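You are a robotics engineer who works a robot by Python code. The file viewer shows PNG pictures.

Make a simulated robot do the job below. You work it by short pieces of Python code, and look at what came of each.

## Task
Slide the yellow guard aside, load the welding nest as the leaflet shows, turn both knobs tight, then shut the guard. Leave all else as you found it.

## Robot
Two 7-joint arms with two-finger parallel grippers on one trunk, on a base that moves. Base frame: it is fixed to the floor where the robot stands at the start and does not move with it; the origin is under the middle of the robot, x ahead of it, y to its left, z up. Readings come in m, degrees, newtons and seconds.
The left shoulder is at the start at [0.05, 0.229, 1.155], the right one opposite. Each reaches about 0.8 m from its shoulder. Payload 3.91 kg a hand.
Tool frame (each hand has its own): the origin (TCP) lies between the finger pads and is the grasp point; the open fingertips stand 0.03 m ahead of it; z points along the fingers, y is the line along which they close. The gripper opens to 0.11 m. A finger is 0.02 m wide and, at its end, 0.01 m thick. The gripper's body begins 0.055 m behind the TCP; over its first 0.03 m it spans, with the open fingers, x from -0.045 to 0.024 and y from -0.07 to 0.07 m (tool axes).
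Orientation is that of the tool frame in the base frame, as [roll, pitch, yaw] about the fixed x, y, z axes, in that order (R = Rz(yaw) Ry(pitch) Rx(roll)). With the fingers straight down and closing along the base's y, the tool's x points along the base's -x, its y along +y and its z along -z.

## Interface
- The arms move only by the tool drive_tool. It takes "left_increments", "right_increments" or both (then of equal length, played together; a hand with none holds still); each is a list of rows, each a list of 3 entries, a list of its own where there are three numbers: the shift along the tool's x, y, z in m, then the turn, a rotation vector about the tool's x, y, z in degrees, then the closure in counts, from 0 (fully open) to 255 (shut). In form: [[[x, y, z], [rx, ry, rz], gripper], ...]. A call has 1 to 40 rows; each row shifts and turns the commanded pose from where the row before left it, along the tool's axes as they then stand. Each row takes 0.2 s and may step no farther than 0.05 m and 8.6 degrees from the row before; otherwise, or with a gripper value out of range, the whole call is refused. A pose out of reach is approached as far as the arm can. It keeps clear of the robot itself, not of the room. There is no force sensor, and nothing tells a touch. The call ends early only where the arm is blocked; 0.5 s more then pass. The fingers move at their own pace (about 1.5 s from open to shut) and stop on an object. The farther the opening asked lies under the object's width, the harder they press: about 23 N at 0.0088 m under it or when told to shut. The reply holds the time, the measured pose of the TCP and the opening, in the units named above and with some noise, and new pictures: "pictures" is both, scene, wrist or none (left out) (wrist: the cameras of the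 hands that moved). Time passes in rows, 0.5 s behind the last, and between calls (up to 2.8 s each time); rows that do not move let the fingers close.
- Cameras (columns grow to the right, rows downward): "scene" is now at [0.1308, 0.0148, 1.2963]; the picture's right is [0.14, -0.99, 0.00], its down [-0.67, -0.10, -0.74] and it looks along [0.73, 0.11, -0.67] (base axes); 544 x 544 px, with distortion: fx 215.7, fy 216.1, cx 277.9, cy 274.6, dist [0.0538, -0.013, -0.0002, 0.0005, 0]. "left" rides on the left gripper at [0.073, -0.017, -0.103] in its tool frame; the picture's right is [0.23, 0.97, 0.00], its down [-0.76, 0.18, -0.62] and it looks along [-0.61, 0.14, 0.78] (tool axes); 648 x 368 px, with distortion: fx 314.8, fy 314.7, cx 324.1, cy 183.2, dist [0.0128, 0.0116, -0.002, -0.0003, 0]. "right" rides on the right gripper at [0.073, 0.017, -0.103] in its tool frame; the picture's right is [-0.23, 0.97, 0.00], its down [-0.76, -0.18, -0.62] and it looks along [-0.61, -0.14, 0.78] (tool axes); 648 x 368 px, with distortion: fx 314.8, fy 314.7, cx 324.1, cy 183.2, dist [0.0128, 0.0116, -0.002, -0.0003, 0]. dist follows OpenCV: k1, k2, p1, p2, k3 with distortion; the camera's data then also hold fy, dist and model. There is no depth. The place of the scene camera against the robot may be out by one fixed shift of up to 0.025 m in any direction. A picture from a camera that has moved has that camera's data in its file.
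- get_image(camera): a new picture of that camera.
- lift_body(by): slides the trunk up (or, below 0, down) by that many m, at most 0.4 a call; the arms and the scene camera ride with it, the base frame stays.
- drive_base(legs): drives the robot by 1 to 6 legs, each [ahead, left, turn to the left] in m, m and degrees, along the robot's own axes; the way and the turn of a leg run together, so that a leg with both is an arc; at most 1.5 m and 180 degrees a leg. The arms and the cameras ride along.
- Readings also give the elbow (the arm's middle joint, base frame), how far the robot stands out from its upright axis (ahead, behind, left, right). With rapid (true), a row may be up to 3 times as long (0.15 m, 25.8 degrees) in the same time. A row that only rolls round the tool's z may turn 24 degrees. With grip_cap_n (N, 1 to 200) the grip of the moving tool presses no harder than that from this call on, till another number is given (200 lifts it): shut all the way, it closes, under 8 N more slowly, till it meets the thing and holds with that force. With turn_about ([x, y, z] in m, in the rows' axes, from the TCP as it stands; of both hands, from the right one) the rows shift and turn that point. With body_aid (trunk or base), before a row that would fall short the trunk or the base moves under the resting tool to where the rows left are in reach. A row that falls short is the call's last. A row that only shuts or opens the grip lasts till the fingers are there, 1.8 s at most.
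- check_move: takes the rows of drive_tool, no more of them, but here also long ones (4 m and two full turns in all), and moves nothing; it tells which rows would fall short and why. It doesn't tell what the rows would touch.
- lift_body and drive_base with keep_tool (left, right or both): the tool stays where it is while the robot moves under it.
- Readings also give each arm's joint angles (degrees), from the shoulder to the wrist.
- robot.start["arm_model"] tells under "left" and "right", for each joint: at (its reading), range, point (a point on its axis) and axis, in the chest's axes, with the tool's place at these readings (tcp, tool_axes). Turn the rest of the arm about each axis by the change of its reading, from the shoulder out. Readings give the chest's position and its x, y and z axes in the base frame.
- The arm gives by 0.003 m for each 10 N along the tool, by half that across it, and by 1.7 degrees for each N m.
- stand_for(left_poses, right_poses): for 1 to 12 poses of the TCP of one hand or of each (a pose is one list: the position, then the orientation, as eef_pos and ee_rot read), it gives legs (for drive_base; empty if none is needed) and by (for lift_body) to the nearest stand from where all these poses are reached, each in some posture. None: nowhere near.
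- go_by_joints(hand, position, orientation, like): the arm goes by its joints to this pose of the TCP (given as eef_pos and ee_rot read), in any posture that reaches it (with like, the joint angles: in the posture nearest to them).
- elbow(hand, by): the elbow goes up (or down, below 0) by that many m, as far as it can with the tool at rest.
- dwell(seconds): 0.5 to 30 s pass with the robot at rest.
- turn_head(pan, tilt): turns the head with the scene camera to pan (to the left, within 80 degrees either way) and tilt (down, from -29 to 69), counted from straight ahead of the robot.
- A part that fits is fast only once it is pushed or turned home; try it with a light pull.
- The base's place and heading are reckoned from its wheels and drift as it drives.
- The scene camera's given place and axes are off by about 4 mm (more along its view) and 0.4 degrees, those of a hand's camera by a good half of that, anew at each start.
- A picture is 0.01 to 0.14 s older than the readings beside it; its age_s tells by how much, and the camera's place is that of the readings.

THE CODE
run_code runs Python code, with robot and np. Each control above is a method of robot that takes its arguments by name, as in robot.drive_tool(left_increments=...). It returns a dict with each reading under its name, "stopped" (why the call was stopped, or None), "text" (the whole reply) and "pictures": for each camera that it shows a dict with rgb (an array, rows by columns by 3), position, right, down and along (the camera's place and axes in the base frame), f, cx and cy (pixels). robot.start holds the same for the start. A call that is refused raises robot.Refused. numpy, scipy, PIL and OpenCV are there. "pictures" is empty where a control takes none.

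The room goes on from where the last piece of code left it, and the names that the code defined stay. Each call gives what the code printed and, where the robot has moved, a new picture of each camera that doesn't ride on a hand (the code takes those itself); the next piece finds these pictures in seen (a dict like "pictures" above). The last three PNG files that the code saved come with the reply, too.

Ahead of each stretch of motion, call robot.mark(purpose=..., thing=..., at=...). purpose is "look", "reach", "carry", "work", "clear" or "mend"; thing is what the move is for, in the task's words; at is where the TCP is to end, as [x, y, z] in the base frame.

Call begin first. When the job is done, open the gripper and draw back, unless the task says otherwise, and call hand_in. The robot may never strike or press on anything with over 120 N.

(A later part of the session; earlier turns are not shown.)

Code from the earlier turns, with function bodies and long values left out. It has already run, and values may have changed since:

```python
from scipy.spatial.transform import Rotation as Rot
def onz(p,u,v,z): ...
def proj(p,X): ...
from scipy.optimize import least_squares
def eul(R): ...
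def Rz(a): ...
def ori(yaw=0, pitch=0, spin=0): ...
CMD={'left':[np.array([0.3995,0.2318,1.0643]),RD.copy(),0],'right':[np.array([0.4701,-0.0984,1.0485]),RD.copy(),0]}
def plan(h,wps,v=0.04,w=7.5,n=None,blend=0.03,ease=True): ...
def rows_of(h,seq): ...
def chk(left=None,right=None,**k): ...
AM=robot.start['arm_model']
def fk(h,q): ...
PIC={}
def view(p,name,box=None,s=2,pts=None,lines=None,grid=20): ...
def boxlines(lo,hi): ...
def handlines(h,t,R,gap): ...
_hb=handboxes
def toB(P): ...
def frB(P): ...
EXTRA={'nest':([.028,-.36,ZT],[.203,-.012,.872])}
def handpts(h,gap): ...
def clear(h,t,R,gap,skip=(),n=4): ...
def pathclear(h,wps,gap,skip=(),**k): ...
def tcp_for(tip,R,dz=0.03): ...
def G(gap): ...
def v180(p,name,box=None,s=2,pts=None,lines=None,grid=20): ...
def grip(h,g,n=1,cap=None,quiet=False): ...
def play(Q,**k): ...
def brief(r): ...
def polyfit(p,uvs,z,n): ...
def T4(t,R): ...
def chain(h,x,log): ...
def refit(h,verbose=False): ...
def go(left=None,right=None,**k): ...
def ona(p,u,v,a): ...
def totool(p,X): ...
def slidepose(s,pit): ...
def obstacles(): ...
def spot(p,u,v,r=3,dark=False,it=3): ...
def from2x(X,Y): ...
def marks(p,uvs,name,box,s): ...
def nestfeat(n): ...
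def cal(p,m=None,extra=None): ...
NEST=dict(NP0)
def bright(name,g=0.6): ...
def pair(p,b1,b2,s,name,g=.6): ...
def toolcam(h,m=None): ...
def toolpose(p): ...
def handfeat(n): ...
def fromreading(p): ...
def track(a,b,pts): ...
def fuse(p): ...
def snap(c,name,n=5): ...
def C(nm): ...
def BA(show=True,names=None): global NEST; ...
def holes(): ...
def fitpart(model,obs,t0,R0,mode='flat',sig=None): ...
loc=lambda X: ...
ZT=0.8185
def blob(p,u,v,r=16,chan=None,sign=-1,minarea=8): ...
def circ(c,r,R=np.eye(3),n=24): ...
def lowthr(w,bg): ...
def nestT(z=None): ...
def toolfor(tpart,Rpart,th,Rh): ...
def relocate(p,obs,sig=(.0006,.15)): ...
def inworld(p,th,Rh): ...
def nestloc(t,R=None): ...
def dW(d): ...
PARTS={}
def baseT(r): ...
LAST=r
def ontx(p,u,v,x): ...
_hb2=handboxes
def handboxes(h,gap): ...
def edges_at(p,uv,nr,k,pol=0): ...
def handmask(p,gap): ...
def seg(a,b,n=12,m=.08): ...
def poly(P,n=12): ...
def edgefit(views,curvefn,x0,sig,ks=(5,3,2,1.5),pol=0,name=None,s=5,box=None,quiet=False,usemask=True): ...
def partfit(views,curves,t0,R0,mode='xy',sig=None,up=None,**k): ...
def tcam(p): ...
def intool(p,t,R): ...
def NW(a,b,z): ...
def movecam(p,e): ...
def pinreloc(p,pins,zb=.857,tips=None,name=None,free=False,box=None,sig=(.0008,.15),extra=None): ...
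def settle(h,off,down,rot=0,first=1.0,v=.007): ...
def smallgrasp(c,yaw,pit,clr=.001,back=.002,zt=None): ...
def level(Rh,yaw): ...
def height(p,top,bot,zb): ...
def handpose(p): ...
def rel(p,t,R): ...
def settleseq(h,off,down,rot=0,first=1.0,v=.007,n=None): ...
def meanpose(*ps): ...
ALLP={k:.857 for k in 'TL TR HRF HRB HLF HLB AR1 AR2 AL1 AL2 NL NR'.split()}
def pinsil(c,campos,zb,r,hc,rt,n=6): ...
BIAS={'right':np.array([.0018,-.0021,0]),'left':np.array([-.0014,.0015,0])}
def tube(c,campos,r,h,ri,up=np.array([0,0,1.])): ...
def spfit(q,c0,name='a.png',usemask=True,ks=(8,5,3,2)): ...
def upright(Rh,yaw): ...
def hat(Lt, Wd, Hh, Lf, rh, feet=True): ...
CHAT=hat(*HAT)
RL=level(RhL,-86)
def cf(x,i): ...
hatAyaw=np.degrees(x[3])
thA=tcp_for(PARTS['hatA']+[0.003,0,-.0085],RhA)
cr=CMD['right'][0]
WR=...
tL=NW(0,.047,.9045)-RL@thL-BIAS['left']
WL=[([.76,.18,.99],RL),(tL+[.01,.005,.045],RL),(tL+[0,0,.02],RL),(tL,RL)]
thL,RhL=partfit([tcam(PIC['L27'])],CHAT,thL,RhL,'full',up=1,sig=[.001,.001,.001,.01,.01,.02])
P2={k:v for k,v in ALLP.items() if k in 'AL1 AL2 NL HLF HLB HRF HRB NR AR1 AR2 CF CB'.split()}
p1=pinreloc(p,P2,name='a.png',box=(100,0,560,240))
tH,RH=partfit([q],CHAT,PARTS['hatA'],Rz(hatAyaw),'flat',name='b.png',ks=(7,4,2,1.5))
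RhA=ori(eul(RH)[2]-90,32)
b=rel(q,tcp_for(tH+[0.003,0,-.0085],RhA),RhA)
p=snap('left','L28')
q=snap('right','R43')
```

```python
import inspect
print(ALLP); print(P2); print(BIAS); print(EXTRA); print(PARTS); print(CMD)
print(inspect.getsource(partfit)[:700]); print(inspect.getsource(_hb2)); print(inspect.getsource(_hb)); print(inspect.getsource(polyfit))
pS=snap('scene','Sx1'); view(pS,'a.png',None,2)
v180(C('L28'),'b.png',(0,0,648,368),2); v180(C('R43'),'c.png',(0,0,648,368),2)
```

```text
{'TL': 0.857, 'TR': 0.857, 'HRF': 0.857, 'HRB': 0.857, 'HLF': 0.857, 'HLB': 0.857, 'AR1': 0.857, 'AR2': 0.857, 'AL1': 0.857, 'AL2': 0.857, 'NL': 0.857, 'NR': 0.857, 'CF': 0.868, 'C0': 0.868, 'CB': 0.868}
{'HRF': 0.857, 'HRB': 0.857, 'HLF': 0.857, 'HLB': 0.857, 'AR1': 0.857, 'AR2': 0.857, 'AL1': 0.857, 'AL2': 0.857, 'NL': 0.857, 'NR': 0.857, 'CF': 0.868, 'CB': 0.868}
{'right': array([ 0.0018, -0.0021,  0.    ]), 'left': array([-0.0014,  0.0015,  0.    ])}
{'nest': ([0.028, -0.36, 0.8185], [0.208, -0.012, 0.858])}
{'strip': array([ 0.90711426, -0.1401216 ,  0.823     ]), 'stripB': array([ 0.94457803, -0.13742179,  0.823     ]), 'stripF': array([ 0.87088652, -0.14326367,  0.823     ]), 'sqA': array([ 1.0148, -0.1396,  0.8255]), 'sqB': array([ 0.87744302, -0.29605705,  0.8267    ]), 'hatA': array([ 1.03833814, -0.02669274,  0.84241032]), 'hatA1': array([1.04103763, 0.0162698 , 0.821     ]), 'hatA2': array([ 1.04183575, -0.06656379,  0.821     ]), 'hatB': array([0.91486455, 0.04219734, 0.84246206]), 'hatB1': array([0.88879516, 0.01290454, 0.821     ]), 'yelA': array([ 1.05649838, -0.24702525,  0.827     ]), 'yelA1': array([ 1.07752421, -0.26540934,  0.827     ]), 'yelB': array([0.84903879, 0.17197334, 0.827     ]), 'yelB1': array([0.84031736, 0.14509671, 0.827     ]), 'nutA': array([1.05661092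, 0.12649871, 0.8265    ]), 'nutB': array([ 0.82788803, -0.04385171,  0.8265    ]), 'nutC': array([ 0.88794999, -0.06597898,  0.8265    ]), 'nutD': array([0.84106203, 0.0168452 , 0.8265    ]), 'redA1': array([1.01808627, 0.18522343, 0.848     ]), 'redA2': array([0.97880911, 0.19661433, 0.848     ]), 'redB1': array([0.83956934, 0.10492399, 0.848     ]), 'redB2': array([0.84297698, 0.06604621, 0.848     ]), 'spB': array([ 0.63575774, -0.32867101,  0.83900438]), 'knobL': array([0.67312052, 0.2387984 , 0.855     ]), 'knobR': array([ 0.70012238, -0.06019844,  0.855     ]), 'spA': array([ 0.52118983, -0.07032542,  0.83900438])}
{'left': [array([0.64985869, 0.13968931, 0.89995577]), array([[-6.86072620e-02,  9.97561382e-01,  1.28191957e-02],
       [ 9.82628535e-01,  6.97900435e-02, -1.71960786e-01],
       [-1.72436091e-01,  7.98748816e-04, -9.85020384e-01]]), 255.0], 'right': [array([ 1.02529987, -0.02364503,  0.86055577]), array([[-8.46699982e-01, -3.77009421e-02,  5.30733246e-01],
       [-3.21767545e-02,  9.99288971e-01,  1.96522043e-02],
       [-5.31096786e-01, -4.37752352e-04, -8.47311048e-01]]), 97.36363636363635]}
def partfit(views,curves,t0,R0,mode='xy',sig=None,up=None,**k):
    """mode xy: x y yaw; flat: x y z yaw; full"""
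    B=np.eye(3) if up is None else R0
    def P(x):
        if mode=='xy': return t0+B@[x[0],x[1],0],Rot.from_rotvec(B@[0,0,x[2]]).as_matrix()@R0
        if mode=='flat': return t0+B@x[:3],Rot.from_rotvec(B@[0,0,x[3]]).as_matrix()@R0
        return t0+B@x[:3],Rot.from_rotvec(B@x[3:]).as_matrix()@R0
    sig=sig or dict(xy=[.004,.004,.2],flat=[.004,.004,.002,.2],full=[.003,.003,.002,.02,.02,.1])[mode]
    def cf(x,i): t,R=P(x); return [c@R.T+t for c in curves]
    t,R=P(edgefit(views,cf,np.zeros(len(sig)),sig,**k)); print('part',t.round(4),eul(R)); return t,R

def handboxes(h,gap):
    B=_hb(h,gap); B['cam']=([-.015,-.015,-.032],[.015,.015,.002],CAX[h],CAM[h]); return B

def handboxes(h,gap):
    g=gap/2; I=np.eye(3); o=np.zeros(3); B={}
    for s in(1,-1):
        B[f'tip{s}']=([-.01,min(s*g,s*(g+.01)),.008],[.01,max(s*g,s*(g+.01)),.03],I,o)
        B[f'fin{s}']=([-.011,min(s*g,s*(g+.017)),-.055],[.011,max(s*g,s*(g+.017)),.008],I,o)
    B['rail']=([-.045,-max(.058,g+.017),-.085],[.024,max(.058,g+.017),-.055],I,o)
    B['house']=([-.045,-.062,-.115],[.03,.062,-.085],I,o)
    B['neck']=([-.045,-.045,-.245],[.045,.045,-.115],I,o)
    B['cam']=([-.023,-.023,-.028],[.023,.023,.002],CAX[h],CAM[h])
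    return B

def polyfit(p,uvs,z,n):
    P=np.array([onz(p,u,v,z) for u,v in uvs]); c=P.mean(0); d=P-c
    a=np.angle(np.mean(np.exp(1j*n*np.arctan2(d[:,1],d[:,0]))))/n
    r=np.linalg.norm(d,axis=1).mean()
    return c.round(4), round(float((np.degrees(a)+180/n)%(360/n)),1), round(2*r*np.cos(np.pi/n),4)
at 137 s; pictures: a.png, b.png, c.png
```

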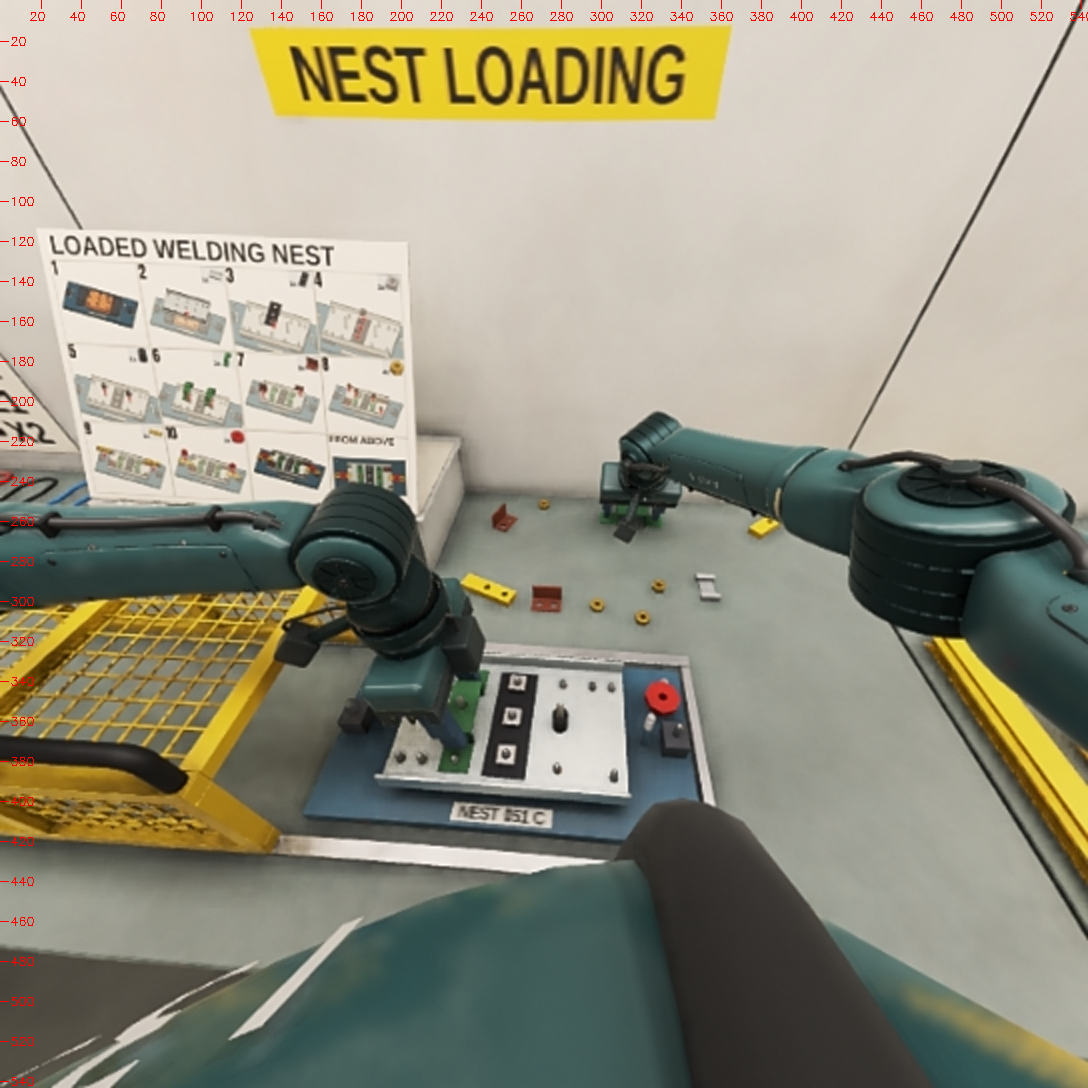

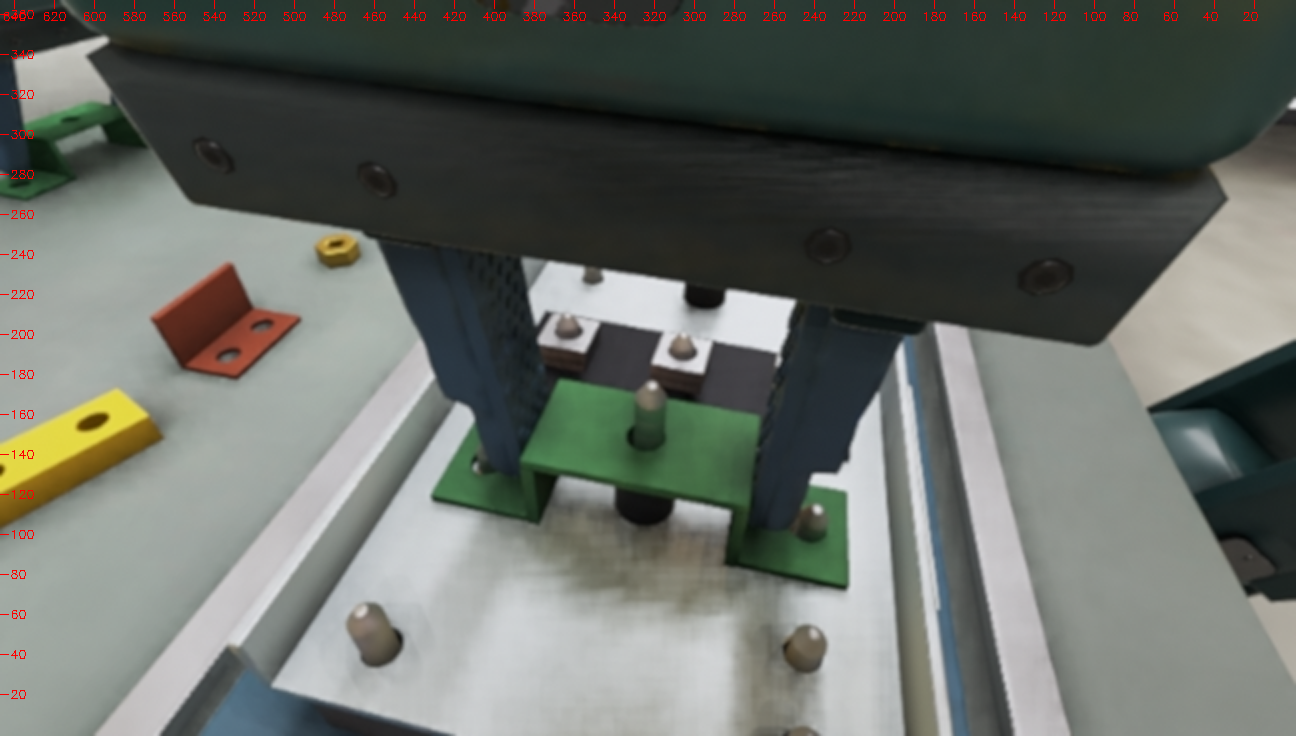

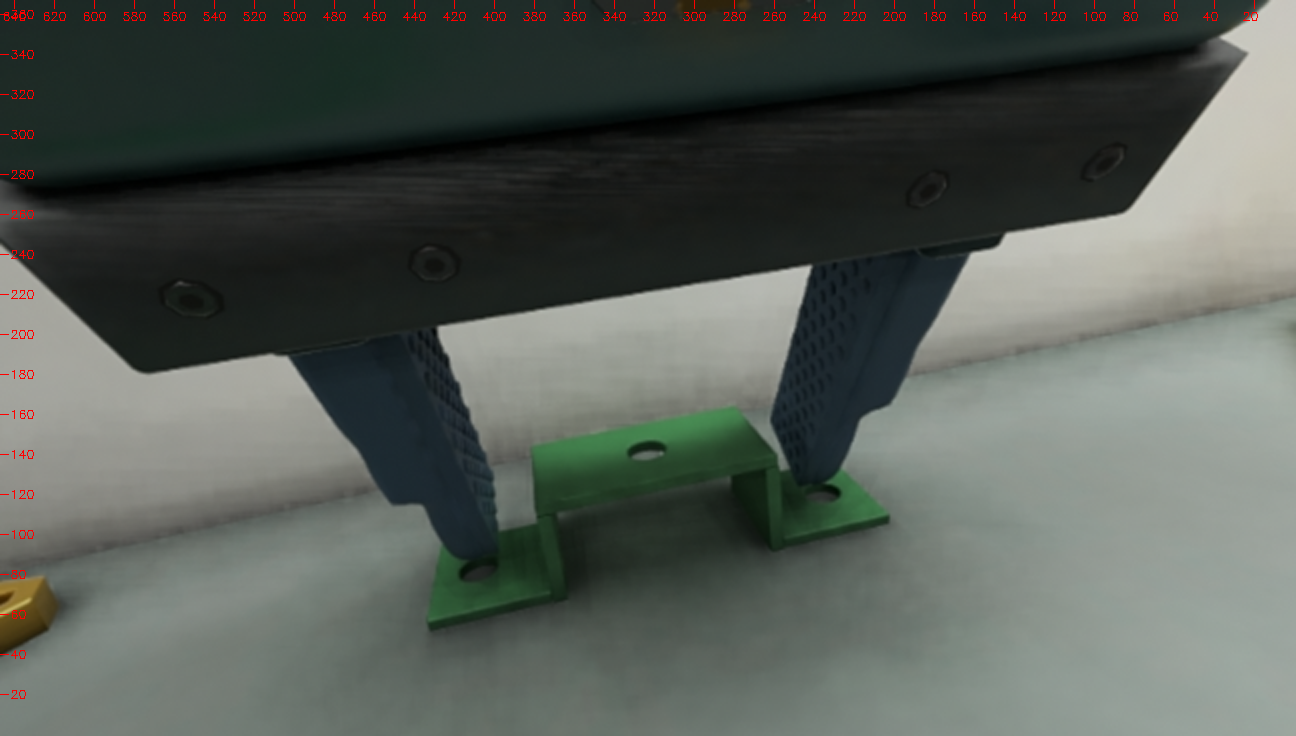

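```python
robot.mark(purpose='reach',thing='second green hat',at=CMD['right'][0].tolist())
play({'left':[(CMD['left'][0],CMD['left'][1],G(.059))],'right':[(CMD['right'][0],CMD['right'][1],255)]})
pR=snap('right','R44'); pL=snap('left','L29')
t,R=intool(pR,tH,RH)
thR,RhR=partfit([tcam(pR)],CHAT,t,R,'full',name='a.png',up=True)
print(inworld(pR,thR,RhR)[0].round(4),eul(inworld(pR,thR,RhR)[1]))
v180(pL,'b.png',(180,40,480,240),4)
```

```text
t=138.3 stop=None chest=[0.3269, 0.0009, 1.1575] tilt=[0. 0.]
 l: [0.6472, 0.141, 0.8998] [-179.9, 10.0, 93.9] gap 0.0588 err [-2.7  1.3 -0.2] [-0.1  0.1 -0.1] q [70, 52, -84, 132, 76, -81, -7]
 r: [1.0262, -0.0263, 0.8607] [179.9, 31.9, -177.8] gap 0.0517 err [ 0.9 -2.7  0.1] [0.1 0.2 0.1] q [81, -5, -108, 30, -102, 48, -136]
edgefit n=105 med 0.07 px, within .6: 99%
part [-0.0019 -0.0002  0.0208] [-148.16, 0.21, 89.85]
[ 1.0398 -0.0262  0.843 ] [-0.11, -0.13, 92.46]
at 138 s; pictures: scene, a.png, b.png
```

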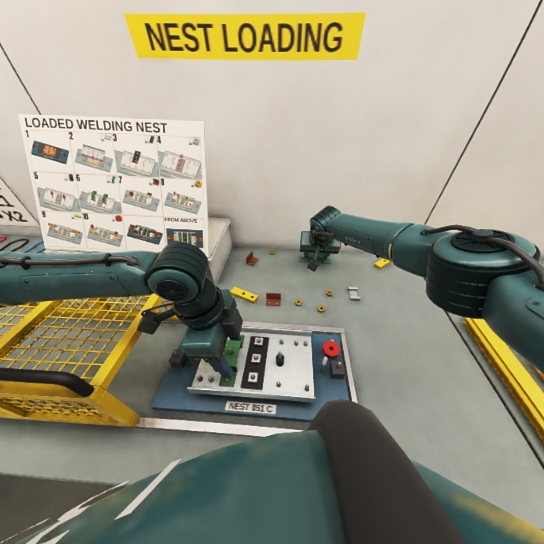

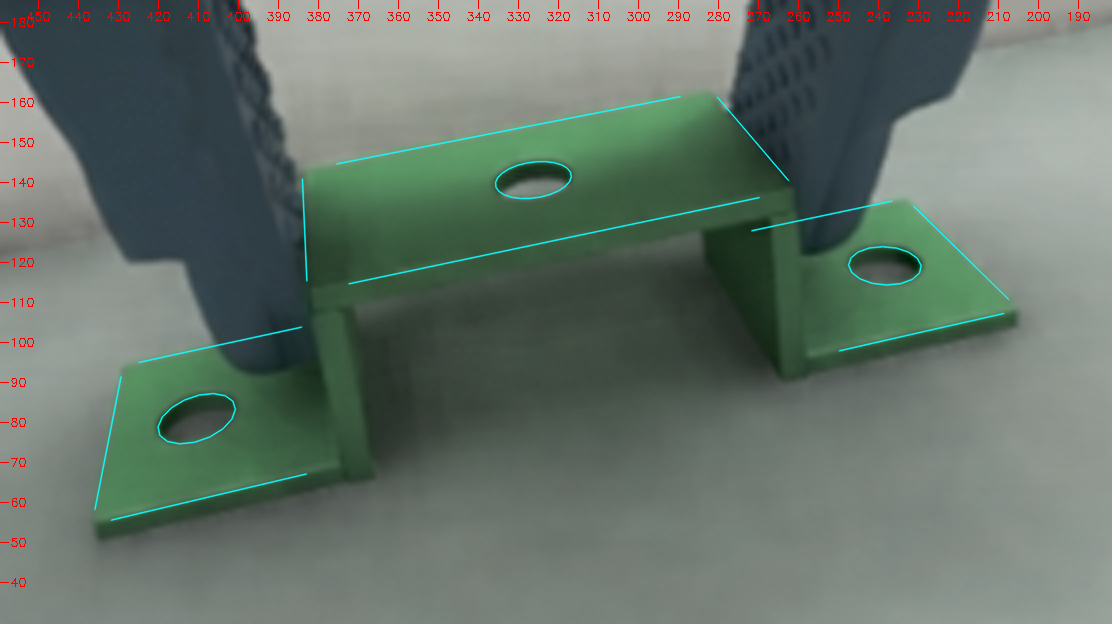

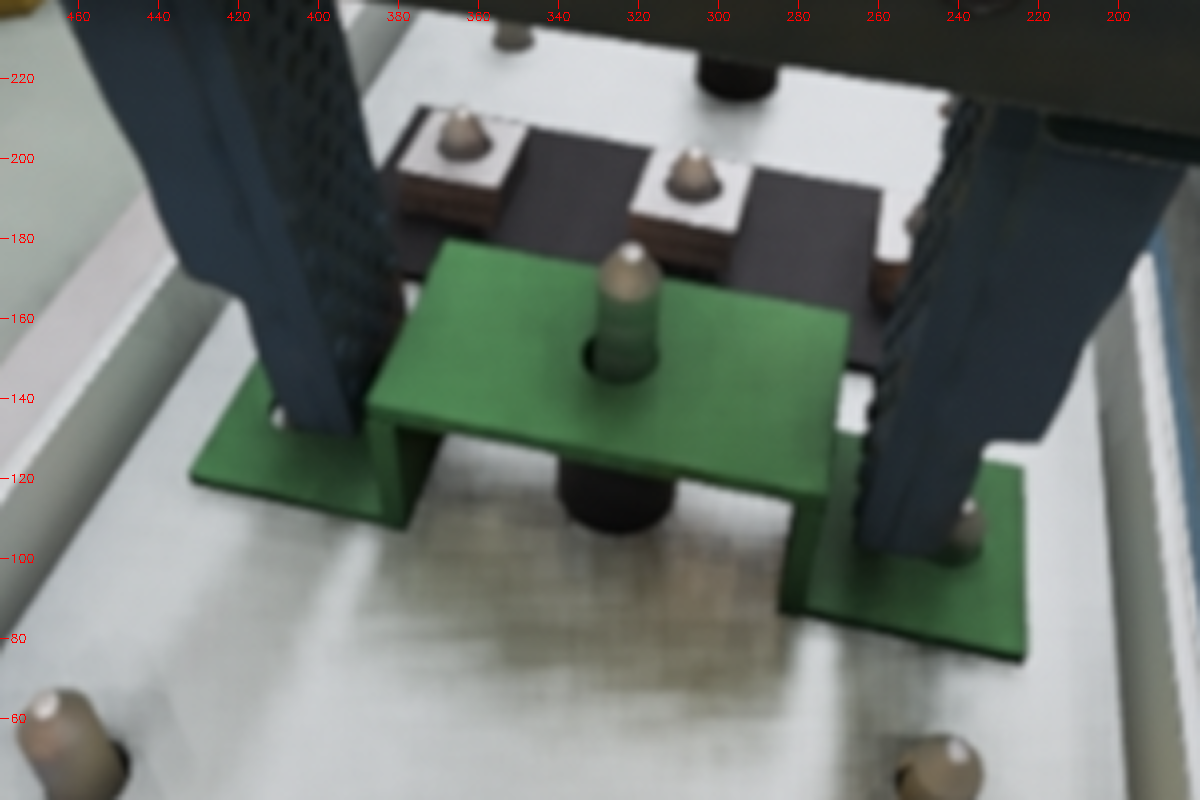

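```python
F=nestfeat(NEST)
q=pinreloc(pL,{'NL':.857,'AL1':.857,'AL2':.857,'TL':.884},name='a.png')
t,R=partfit([q],CHAT,NW(0,.047,.8805),Rz(NEST['yaw']),'full',name='b.png'); print(nestloc(t,R))
cR=CMD['right'][0]; RcR=CMD['right'][1]
for yw in (94,-86):
    Rw=level(RhR,yw); top=NW(0,-.047,.9045); tw=top-Rw@thR
    print(yw,tw.round(4),eul(Rw))
    chk(right=[(cR+[-.01,0,.04],RcR,255),(tw+[.05,0,.05],Rw,255),(tw+[0,0,.03],Rw,255),(tw,Rw,255),(tw-[0,0,.025],Rw,255)])
```

```text
edgefit n=79 med 0.16 px, within .6: 97%
cam shift [-0.11 -0.29 -0.57] [ 0.04  0.01 -0.06]
edgefit n=91 med 0.16 px, within .6: 88%
part [0.648  0.1357 0.8805] [0.87, -0.02, 4.74]
(array([ 0.72, 47.13, 27.32]), array([ 0.87, -0.01,  0.91]))
94 [0.6541 0.0292 0.9212] [-179.88, 31.84, -86.35]
17 rows: right hand would fall short: row 11, 12, 13, 14 (row 11: joint 7 at its end (1 is at the shoulder); short by 0.01 m and 3.0 degrees; another posture of the arm reaches the last pose; with body_aid the robot looks for a place from which the rows are in reach)
-86 [0.653  0.0543 0.9212] [-179.88, 31.84, 93.65]
17 rows: right hand would fall short: row 14, 15, 16, 17 (row 14: the arm would meet the other arm; short by 0.019 m and 3.0 degrees; the last pose is in reach with the trunk moved by -0.2 m; with body_aid the robot looks for a place from which the rows are in reach)
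at 138 s; pictures: scene, a.png, b.png
```

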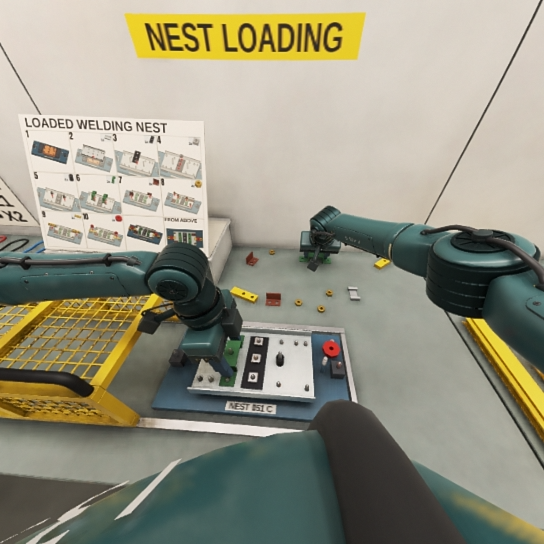

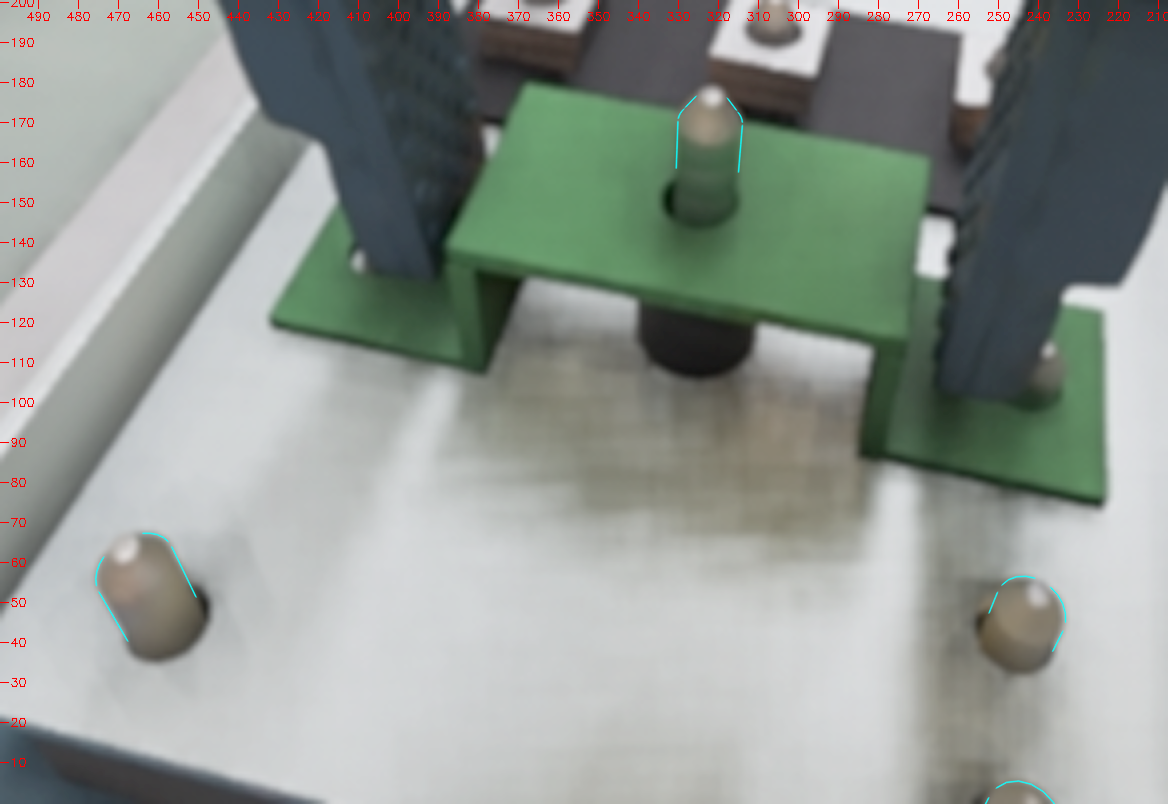

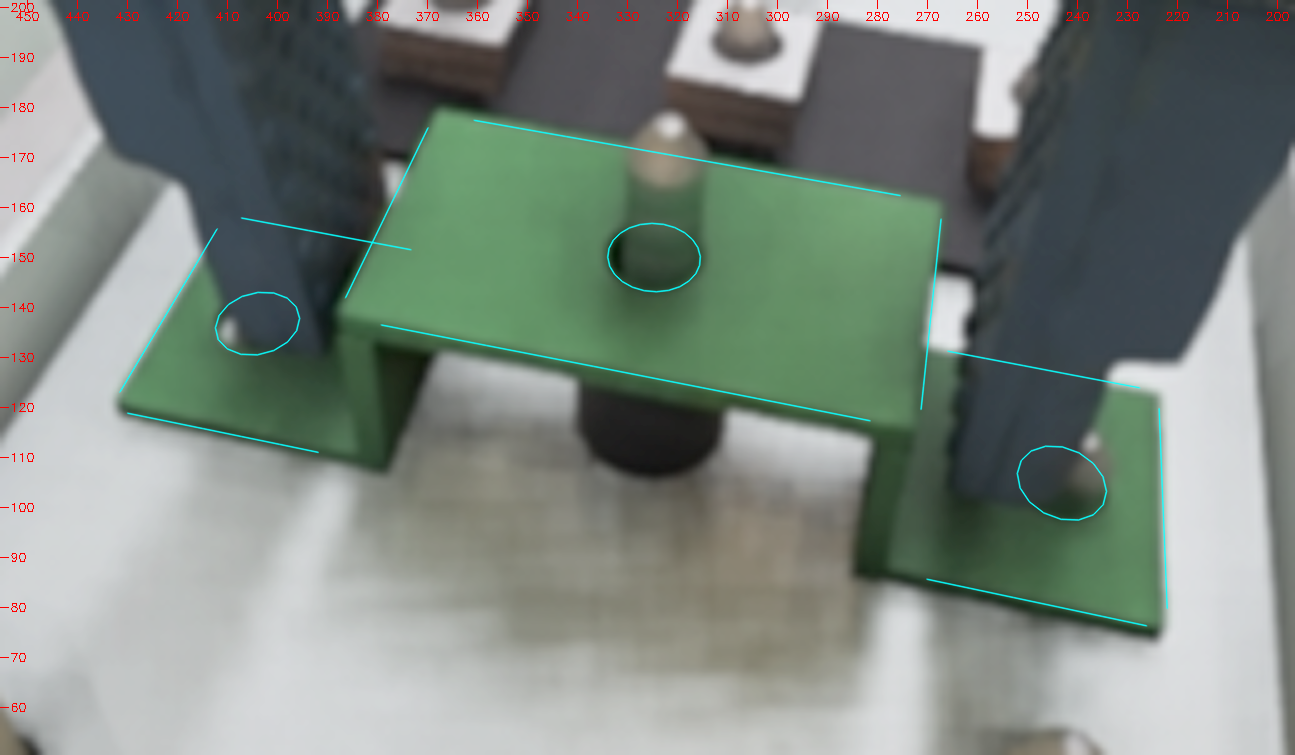

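```python
Rw=level(RhR,94); top=NW(0,-.047,.9045); tw=top-Rw@thR-BIAS['right']
for y1,y2 in ((70,85),(60,80),(75,94)):
    W=[(cR+[-.01,0,.035],RcR,255),(tw+[.10,-.01,.04],Rz(y1-94)@Rw,255),(tw+[0,0,.028],Rz(y2-94)@Rw,255),(tw,Rw,255),(tw-[0,0,.025],Rw,255)]
    chk(right=W)
```

```text
16 rows: right hand would fall short: row 15 (row 15: joint 7 at its end (1 is at the shoulder); short by 0.009 m and 2.0 degrees; another posture of the arm reaches the last pose; with body_aid the robot looks for a place from which the rows are in reach)
15 rows: right hand would fall short: row 14 (row 14: joint 7 at its end (1 is at the shoulder); short by 0.006 m and 2.0 degrees; another posture of the arm reaches the last pose; with body_aid the robot looks for a place from which the rows are in reach)
16 rows: right hand would fall short: row 12, 13, 14 (row 12: joint 7 at its end (1 is at the shoulder); short by 0.011 m and 2.0 degrees; another posture of the arm reaches the last pose; with body_aid the robot looks for a place from which the rows are in reach)
at 138 s; pictures: scene
```

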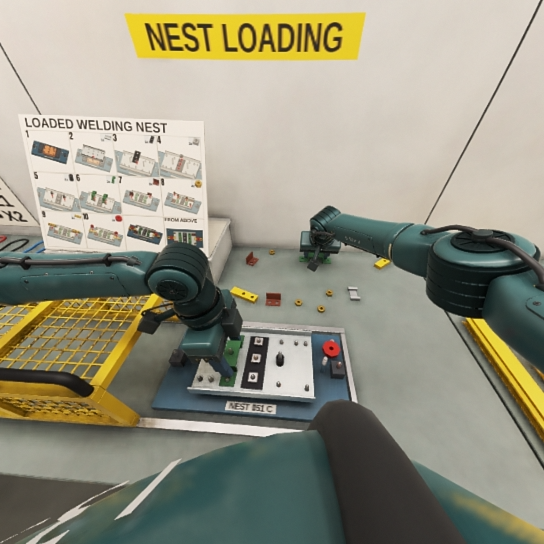

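```python
def chest():
    return np.array(LAST['chest position']),np.array(LAST['chest axes']).T
def ik(h,t,R,q0=None,ez=None,lim=False):
    c,Rc=chest(); tl=(np.array(t)-c)@Rc; Rl_=Rc.T@R
    q0=np.array(LAST[h+'_joint angles'] if q0 is None else q0,float)
    def res(q):
        a,b,P=fk(h,q)
        return np.r_[(a-tl)*1000,np.degrees(Rot.from_matrix(b@Rl_.T).as_rotvec())*5,(q-q0)*.003,[] if ez is None else [(P[3][2]+c[2]-ez)*200]]
    rg=np.array(AM[h]['range'])
    f=least_squares(res,np.clip(q0,rg[:,0]+.1,rg[:,1]-.1) if lim else q0,bounds=(rg[:,0],rg[:,1]) if lim else (-np.inf,np.inf)); return f.x,np.abs(f.fun[:6]).max(),fk(h,f.x)[2]@Rc.T+c
for ez in (1.0,1.04,1.08,1.12,1.16,1.2):
    q,e,P=ik('right',tw,Rw,[80,50,-80,120,-90,90,-170],ez); print(ez,q.round(0),round(e,2),P[3].round(3),P[5].round(3))
```

```text
1.0 [  55.   28.  -69.  122. -111.   76. -189.] 0.0 [ 0.614 -0.354  1.   ] [ 0.658 -0.069  1.083]
1.04 [  64.   30.  -79.  122. -107.   68. -186.] 0.0 [ 0.631 -0.365  1.04 ] [ 0.658 -0.069  1.083]
1.08 [  74.   31.  -88.  122. -104.   60. -183.] 0.0 [ 0.643 -0.369  1.08 ] [ 0.658 -0.069  1.083]
1.12 [  83.   30.  -98.  122. -101.   52. -181.] 0.0 [ 0.653 -0.367  1.12 ] [ 0.658 -0.069  1.083]
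1.16 [  92.   29. -107.  122.  -98.   44. -179.] 0.0 [ 0.659 -0.359  1.16 ] [ 0.658 -0.069  1.083]
1.2 [ 100.   26. -116.  122.  -95.   35. -178.] 0.0 [ 0.662 -0.346  1.2  ] [ 0.658 -0.069  1.083]
at 138 s; pictures: none, as the robot has not moved
```

```python
def duo(L=None,R=None,dl=0,dr=0):
    Q={}
    for h,s,d in(('left',L,dl),('right',R,dr)):
        if s: Q[h]=[tuple(CMD[h])]*d+list(s)
    n=max(len(s) for s in Q.values())
    return {h:s+[s[-1]]*(n-len(s)) for h,s in Q.items()}
def chkQ(Q):
    r=robot.check_move(**{h+'_increments':rows_of(h,q) for h,q in Q.items()}); print(len(list(Q.values())[0]),'rows:',r['text'])
def angle(Ln=.019,Hh=.029,Bw=.025,tk=.002,hx=.0125,rh=.0042,tb=None):
    # origin: middle of the upright's top edge; x toward the base
    tb=tb or tk; zb=-Hh+tb; a=tk/2
    c=[seg((a,-Ln,0),(a,Ln,0)),seg((-a,-Ln,0),(-a,Ln,0)),seg((Bw,-Ln,zb),(Bw,Ln,zb))]
    for s in(1,-1):
        c+=[circ([hx,s*.010,zb],rh,n=16),seg((a,s*Ln,0),(a,s*Ln,zb),8),seg((a,s*Ln,zb),(Bw,s*Ln,zb),8)]
    return c
CANG=angle()
tB_,RB_=partfit([C('L29')],CANG,np.array([.8413,.0855,.8475]),Rz(-175),'xy',name='a.png',ks=(8,5,3,2))
def anggrasp(t,yaw,pit,depth=.0145):
    R=ori(yaw,pit); sp=np.sin(np.radians(abs(pit))); f=Rz(yaw)[:,0]
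    tip=t+[0,0,-depth+.01*sp]+f*(.5*(depth-.01*sp)*np.tan(np.radians(pit)))
    return tcp_for(tip,R),R
tAg=(PARTS['redA1']+PARTS['redA2'])/2; tAg[2]=.8475
for pit in(14,18,24):
    tg,Rg=anggrasp(tAg,-16.2,pit); print(pit,tg.round(4),clear('left',tg,Rg,.022),ik('left',tg,Rg)[0].round(0))
```

```text
edgefit n=94 med 0.53 px, within .6: 54%
part [0.84   0.0884 0.8475] [0.0, 0.0, -173.25]
14 [0.9929 0.1925 0.8645] [(-7.2, 'house', 'leaf1'), (-6.5, 'house', 'leaf0'), (-4.5, 'neck', 'leaf5'), (-4.5, 'rail', 'shelf')] [ 76.  18. -80.  42.  75. -70.   8.]
18 [0.9913 0.193  0.8646] [(-9.2, 'house', 'leaf1'), (-8.1, 'house', 'leaf0'), (-7.4, 'neck', 'leaf4'), (-6.5, 'rail', 'shelf')] [ 74.  22. -80.  50.  72. -66.  12.]
24 [0.989  0.1937 0.8645] [(-10.0, 'rail', 'shelf'), (-9.7, 'house', 'leaf1'), (-9.3, 'house', 'leaf0'), (-8.2, 'neck', 'leaf2')] [ 72.  26. -78.  58.  68. -61.  17.]
at 138 s; pictures: a.png
```

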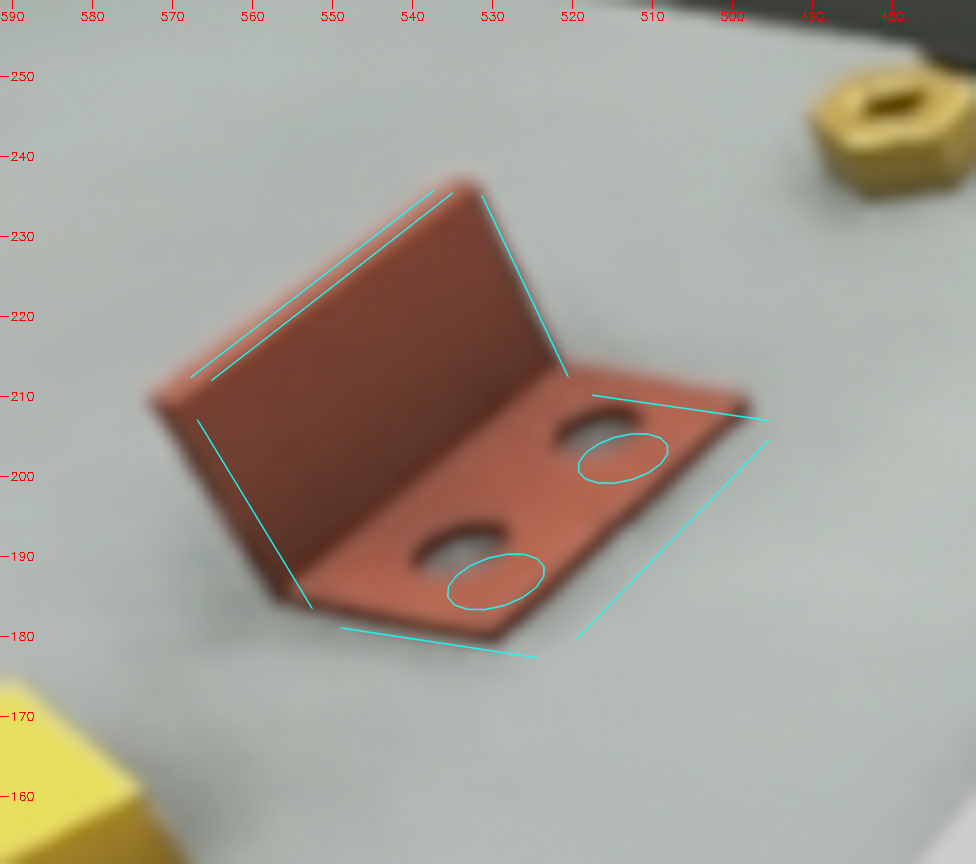

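```python
def seenby(X,m=20):
    out=[]
    for k,p in PIC.items():
        try:
            d=np.array(X)-np.array(p['position'])
            if d@np.array(p['along'])<.03: continue
            u,v=proj(p,np.array(X))[0]; H_,W_=p['rgb'].shape[:2]
            if m<u<W_-m and m<v<(H_-m if p['cam']=='scene' else 230): out.append((k,int(u),int(v),round(float(np.linalg.norm(d)),2)))
        except Exception as e: pass
    return out
print('redB',seenby([.84,.086,.83])); print('redA',seenby([.998,.19,.83])); print('shelf',seenby([.95,.25,.93]))
print(frB(np.array([[.332,-.045,.935],[.56,-.045,.935]])))
pS=PIC['Sx1']; O=obstacles()
view(C('Sx1'),'a.png',(170,110,300,320),5,lines=[frB(np.array(l)) for k in('shelf','side','leaf0','leaf5','leaf12') for l in boxlines(*O[k])])
```

```text
redB [('L5', 168, 176, 0.47), ('S5', 277, 279, 0.65), ('L6', 316, 212, 0.41), ('S6', 277, 279, 0.65), ('L8', 329, 38, 0.19), ('L9', 314, 112, 0.15), ('S7', 277, 278, 0.64), ('S8', 277, 278, 0.64), ('S9', 277, 278, 0.64), ('R7', 575, 118, 0.35), ('S10', 277, 278, 0.64), ('R8', 404, 219, 0.41), ('S11', 277, 279, 0.65), ('S12', 277, 278, 0.64), ('S13', 277, 279, 0.65), ('S14', 277, 279, 0.65), ('S15', 277, 278, 0.64), ('L20', 411, 214, 0.63), ('S16', 273, 297, 0.59), ('L21', 593, 144, 0.29), ('L22', 610, 161, 0.28), ('L23', 613, 163, 0.28), ('R27', 330, 142, 0.31), ('S17', 273, 297, 0.59), ('L24', 291, 174, 0.46), ('R28', 331, 162, 0.3), ('R29', 329, 162, 0.3), ('S18', 273, 297, 0.59), ('S19', 273, 297, 0.59), ('R36', 474, 185, 0.34), ('R37', 492, 221, 0.32), ('R40', 513, 154, 0.32), ('R41', 537, 191, 0.3), ('L27', 533, 182, 0.32), ('L28', 538, 205, 0.31), ('Sx1', 273, 298, 0.59), ('L29', 541, 207, 0.3)]
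redA [('L5', 292, 224, 0.5), ('S5', 255, 246, 0.78), ('L6', 476, 212, 0.39), ('S6', 255, 246, 0.78), ('S7', 255, 245, 0.78), ('S8', 255, 245, 0.78), ('S9', 254, 245, 0.78), ('S10', 255, 245, 0.78), ('S11', 255, 246, 0.78), ('S12', 254, 245, 0.78), ('S13', 255, 246, 0.78), ('S14', 255, 246, 0.78), ('S15', 255, 245, 0.78), ('L20', 522, 203, 0.66), ('S16', 250, 258, 0.72), ('R27', 414, 173, 0.47), ('S17', 250, 258, 0.72), ('L24', 416, 192, 0.49), ('R28', 415, 187, 0.46), ('R29', 413, 187, 0.46), ('S18', 250, 258, 0.72), ('S19', 250, 258, 0.72), ('Sx1', 250, 258, 0.72)]
shelf [('S5', 230, 226, 0.71), ('S6', 230, 227, 0.71), ('S7', 230, 226, 0.71), ('S8', 230, 225, 0.71), ('S9', 230, 225, 0.71), ('S10', 230, 225, 0.71), ('S11', 230, 226, 0.71), ('S12', 230, 225, 0.71), ('S13', 230, 226, 0.71), ('S14', 230, 226, 0.71), ('S15', 230, 225, 0.71), ('S16', 222, 238, 0.65), ('S17', 222, 239, 0.65), ('L24', 450, 217, 0.38), ('S18', 222, 239, 0.65), ('S19', 222, 238, 0.65), ('Sx1', 222, 239, 0.65)]
[[0.85560194 0.24800216 0.935     ]
 [1.08319113 0.26168291 0.935     ]]
at 138 s; pictures: a.png
```

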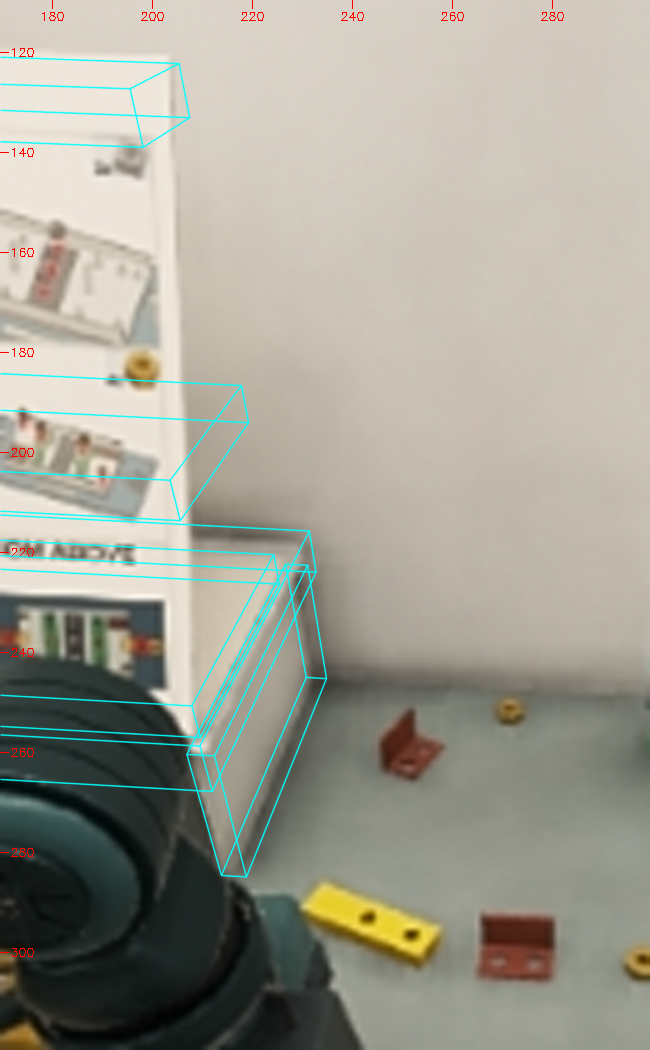

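```python
def angfit(views,t0,yaw0,d0=(.019,.026,.024,.0025,.0125,.0042),sd=(.001,.002,.002,.0005,.002,.0004),**k):
    def cf(x,i):
        R=Rz(yaw0+x[2]); t=np.array([t0[0]+x[0],t0[1]+x[1],ZT+x[4]]); return [c@R.T+t for c in angle(*x[3:])]
    x=edgefit(views,cf,np.r_[0,0,0,d0],np.r_[.003,.003,8,sd],**k); print(np.round([t0[0]+x[0],t0[1]+x[1],yaw0+x[2]],4),x[3:].round(4)); return x
x=angfit([C('L29')],[.8413,.0865],-175,name='a.png',ks=(5,4,3,2,1.5))
x=angfit([C('R41'),C('L29'),C('R29'),C('L23')],[.8413,.0865],-175,name='b.png',ks=(5,4,3,2,1.5))
x=angfit([C('L24'),C('R29'),C('Sx1')],[.9985,.191],-106,d0=x[3:],sd=[1e-5]*6,name='c.png',ks=(4,3,2,1.5))
```

```text
edgefit n=95 med 0.11 px, within .6: 89%
[ 8.466000e-01  8.470000e-02 -1.751092e+02] [0.0206 0.0239 0.0241 0.0002 0.0168 0.008 ]
edgefit n=294 med 0.33 px, within .6: 74%
[ 8.457000e-01  8.570000e-02 -1.750201e+02] [0.0202 0.0255 0.0241 0.001  0.0161 0.0089]
edgefit n=127 med 0.23 px, within .6: 91%
[   1.003     0.1926 -111.1796] [0.0202 0.0255 0.0241 0.001  0.0161 0.0089]
at 138 s; pictures: a.png, b.png, c.png
```

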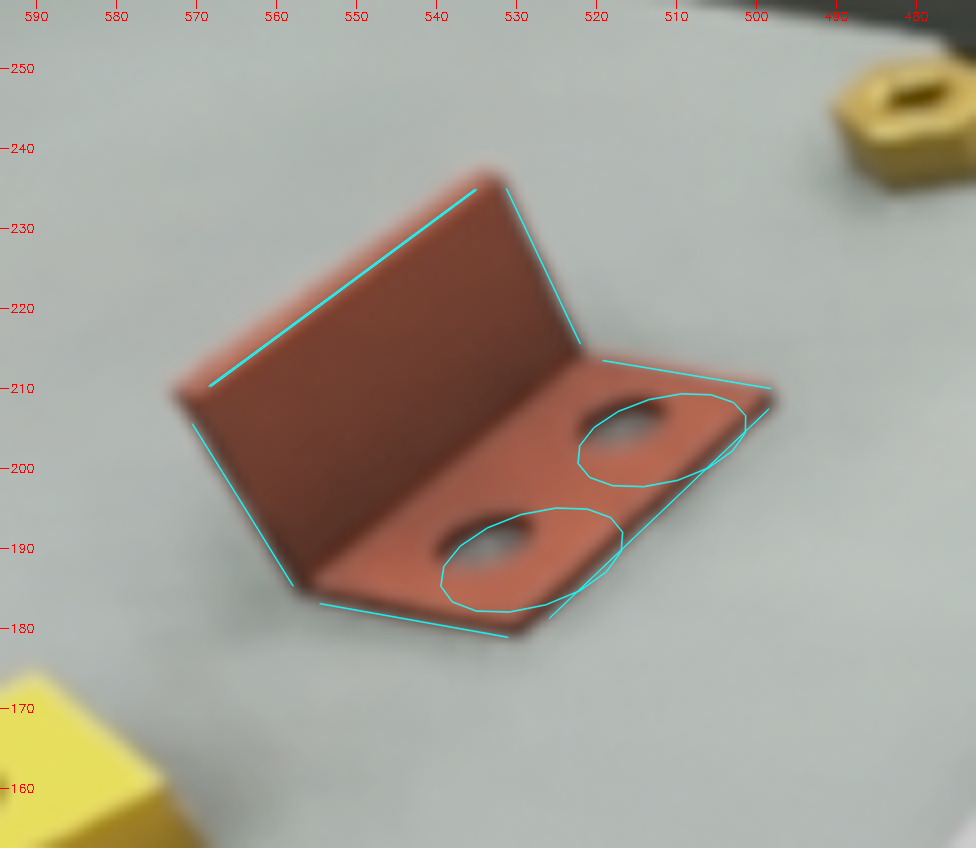

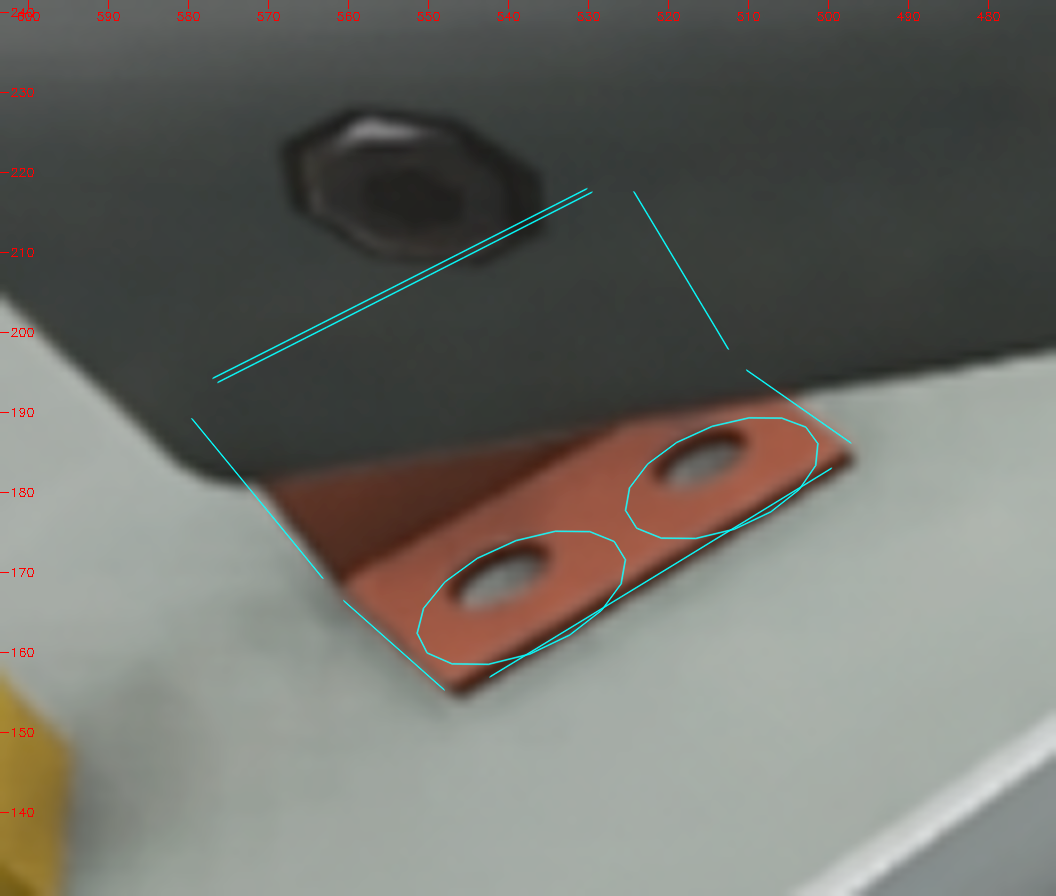

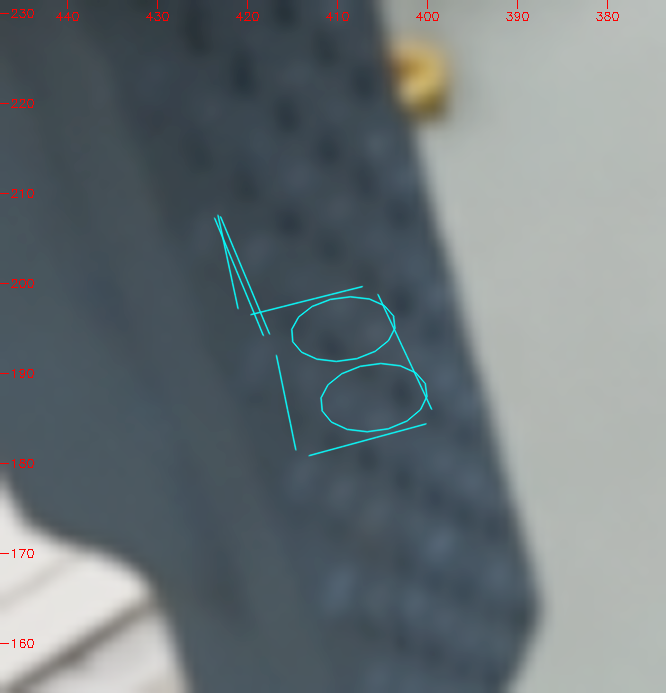

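```python
p=C('L29'); zb=ZT+.002
P={k:onz(p,*uv,zb) for k,uv in dict(no=(529.5,181.75),fo=(497.5,210.5),ni=(556,187.4),fi=(521.6,216.4),h1=(534,192),h2=(516.75,207)).items()}
o=(P['h1']+P['h2'])/2; e=(P['ni']-P['fi']+P['no']-P['fo']); yw=np.degrees(np.arctan2(e[1],e[0]))+90; R=Rz(yw); print(o,yw)
for k in P: print(k,((P[k]-o)@R*1000).round(1))
for uv,k in(((569.75,209),'ni'),((531.4,237),'fi')):
    zs=np.arange(.835,.855,.0001); d=[np.linalg.norm(onz(p,*uv,z)[:2]-P[k][:2]) for z in zs]; print(zs[np.argmin(d)]-ZT,min(d))
```

```text
[0.83497694 0.08267327 0.8205    ] 184.11116873513174
no [ 11.5 -19.8   0. ]
fo [12.1 18.7  0. ]
ni [-12.  -19.2   0. ]
fi [-12.6  20.8   0. ]
h1 [ -0.  -10.2   0. ]
h2 [ 0.  10.2  0. ]
0.02329999999999921 0.0002850123383433392
0.023099999999999232 2.8418240329903678e-05
at 138 s; pictures: none, as the robot has not moved
```

```python
AD=dict(Ln=.0197,Hh=.0232,Bw=.0251,tk=.002,hx=.0133,rh=.0042); CANG=angle(**AD); ZA=ZT+.0232
tRB,RRB=partfit([C('L29')],CANG,np.array([.8482,.0836,ZA]),Rz(184.1),'xy',name='a.png',ks=(3,2,1.5))
tRA,RRA=partfit([C('R29')],CANG,np.array([1.003,.1926,ZA]),Rz(-108),'xy',name='b.png',ks=(3,2,1.5),usemask=False)
tRA2,RRA2=partfit([C('Sx1')],CANG,tRA,RRA,'xy',name='c.png',ks=(2,1.5),usemask=False)
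```

```text
edgefit n=102 med 0.19 px, within .6: 90%
part [0.8475 0.0846 0.8417] [0.0, 0.0, -177.26]
edgefit n=69 med 0.38 px, within .6: 74%
part [1.0019 0.1967 0.8417] [0.0, 0.0, -103.26]
edgefit n=102 med 0.27 px, within .6: 80%
part [1.004  0.193  0.8417] [0.0, 0.0, -109.57]
at 138 s; pictures: a.png, b.png, c.png
```

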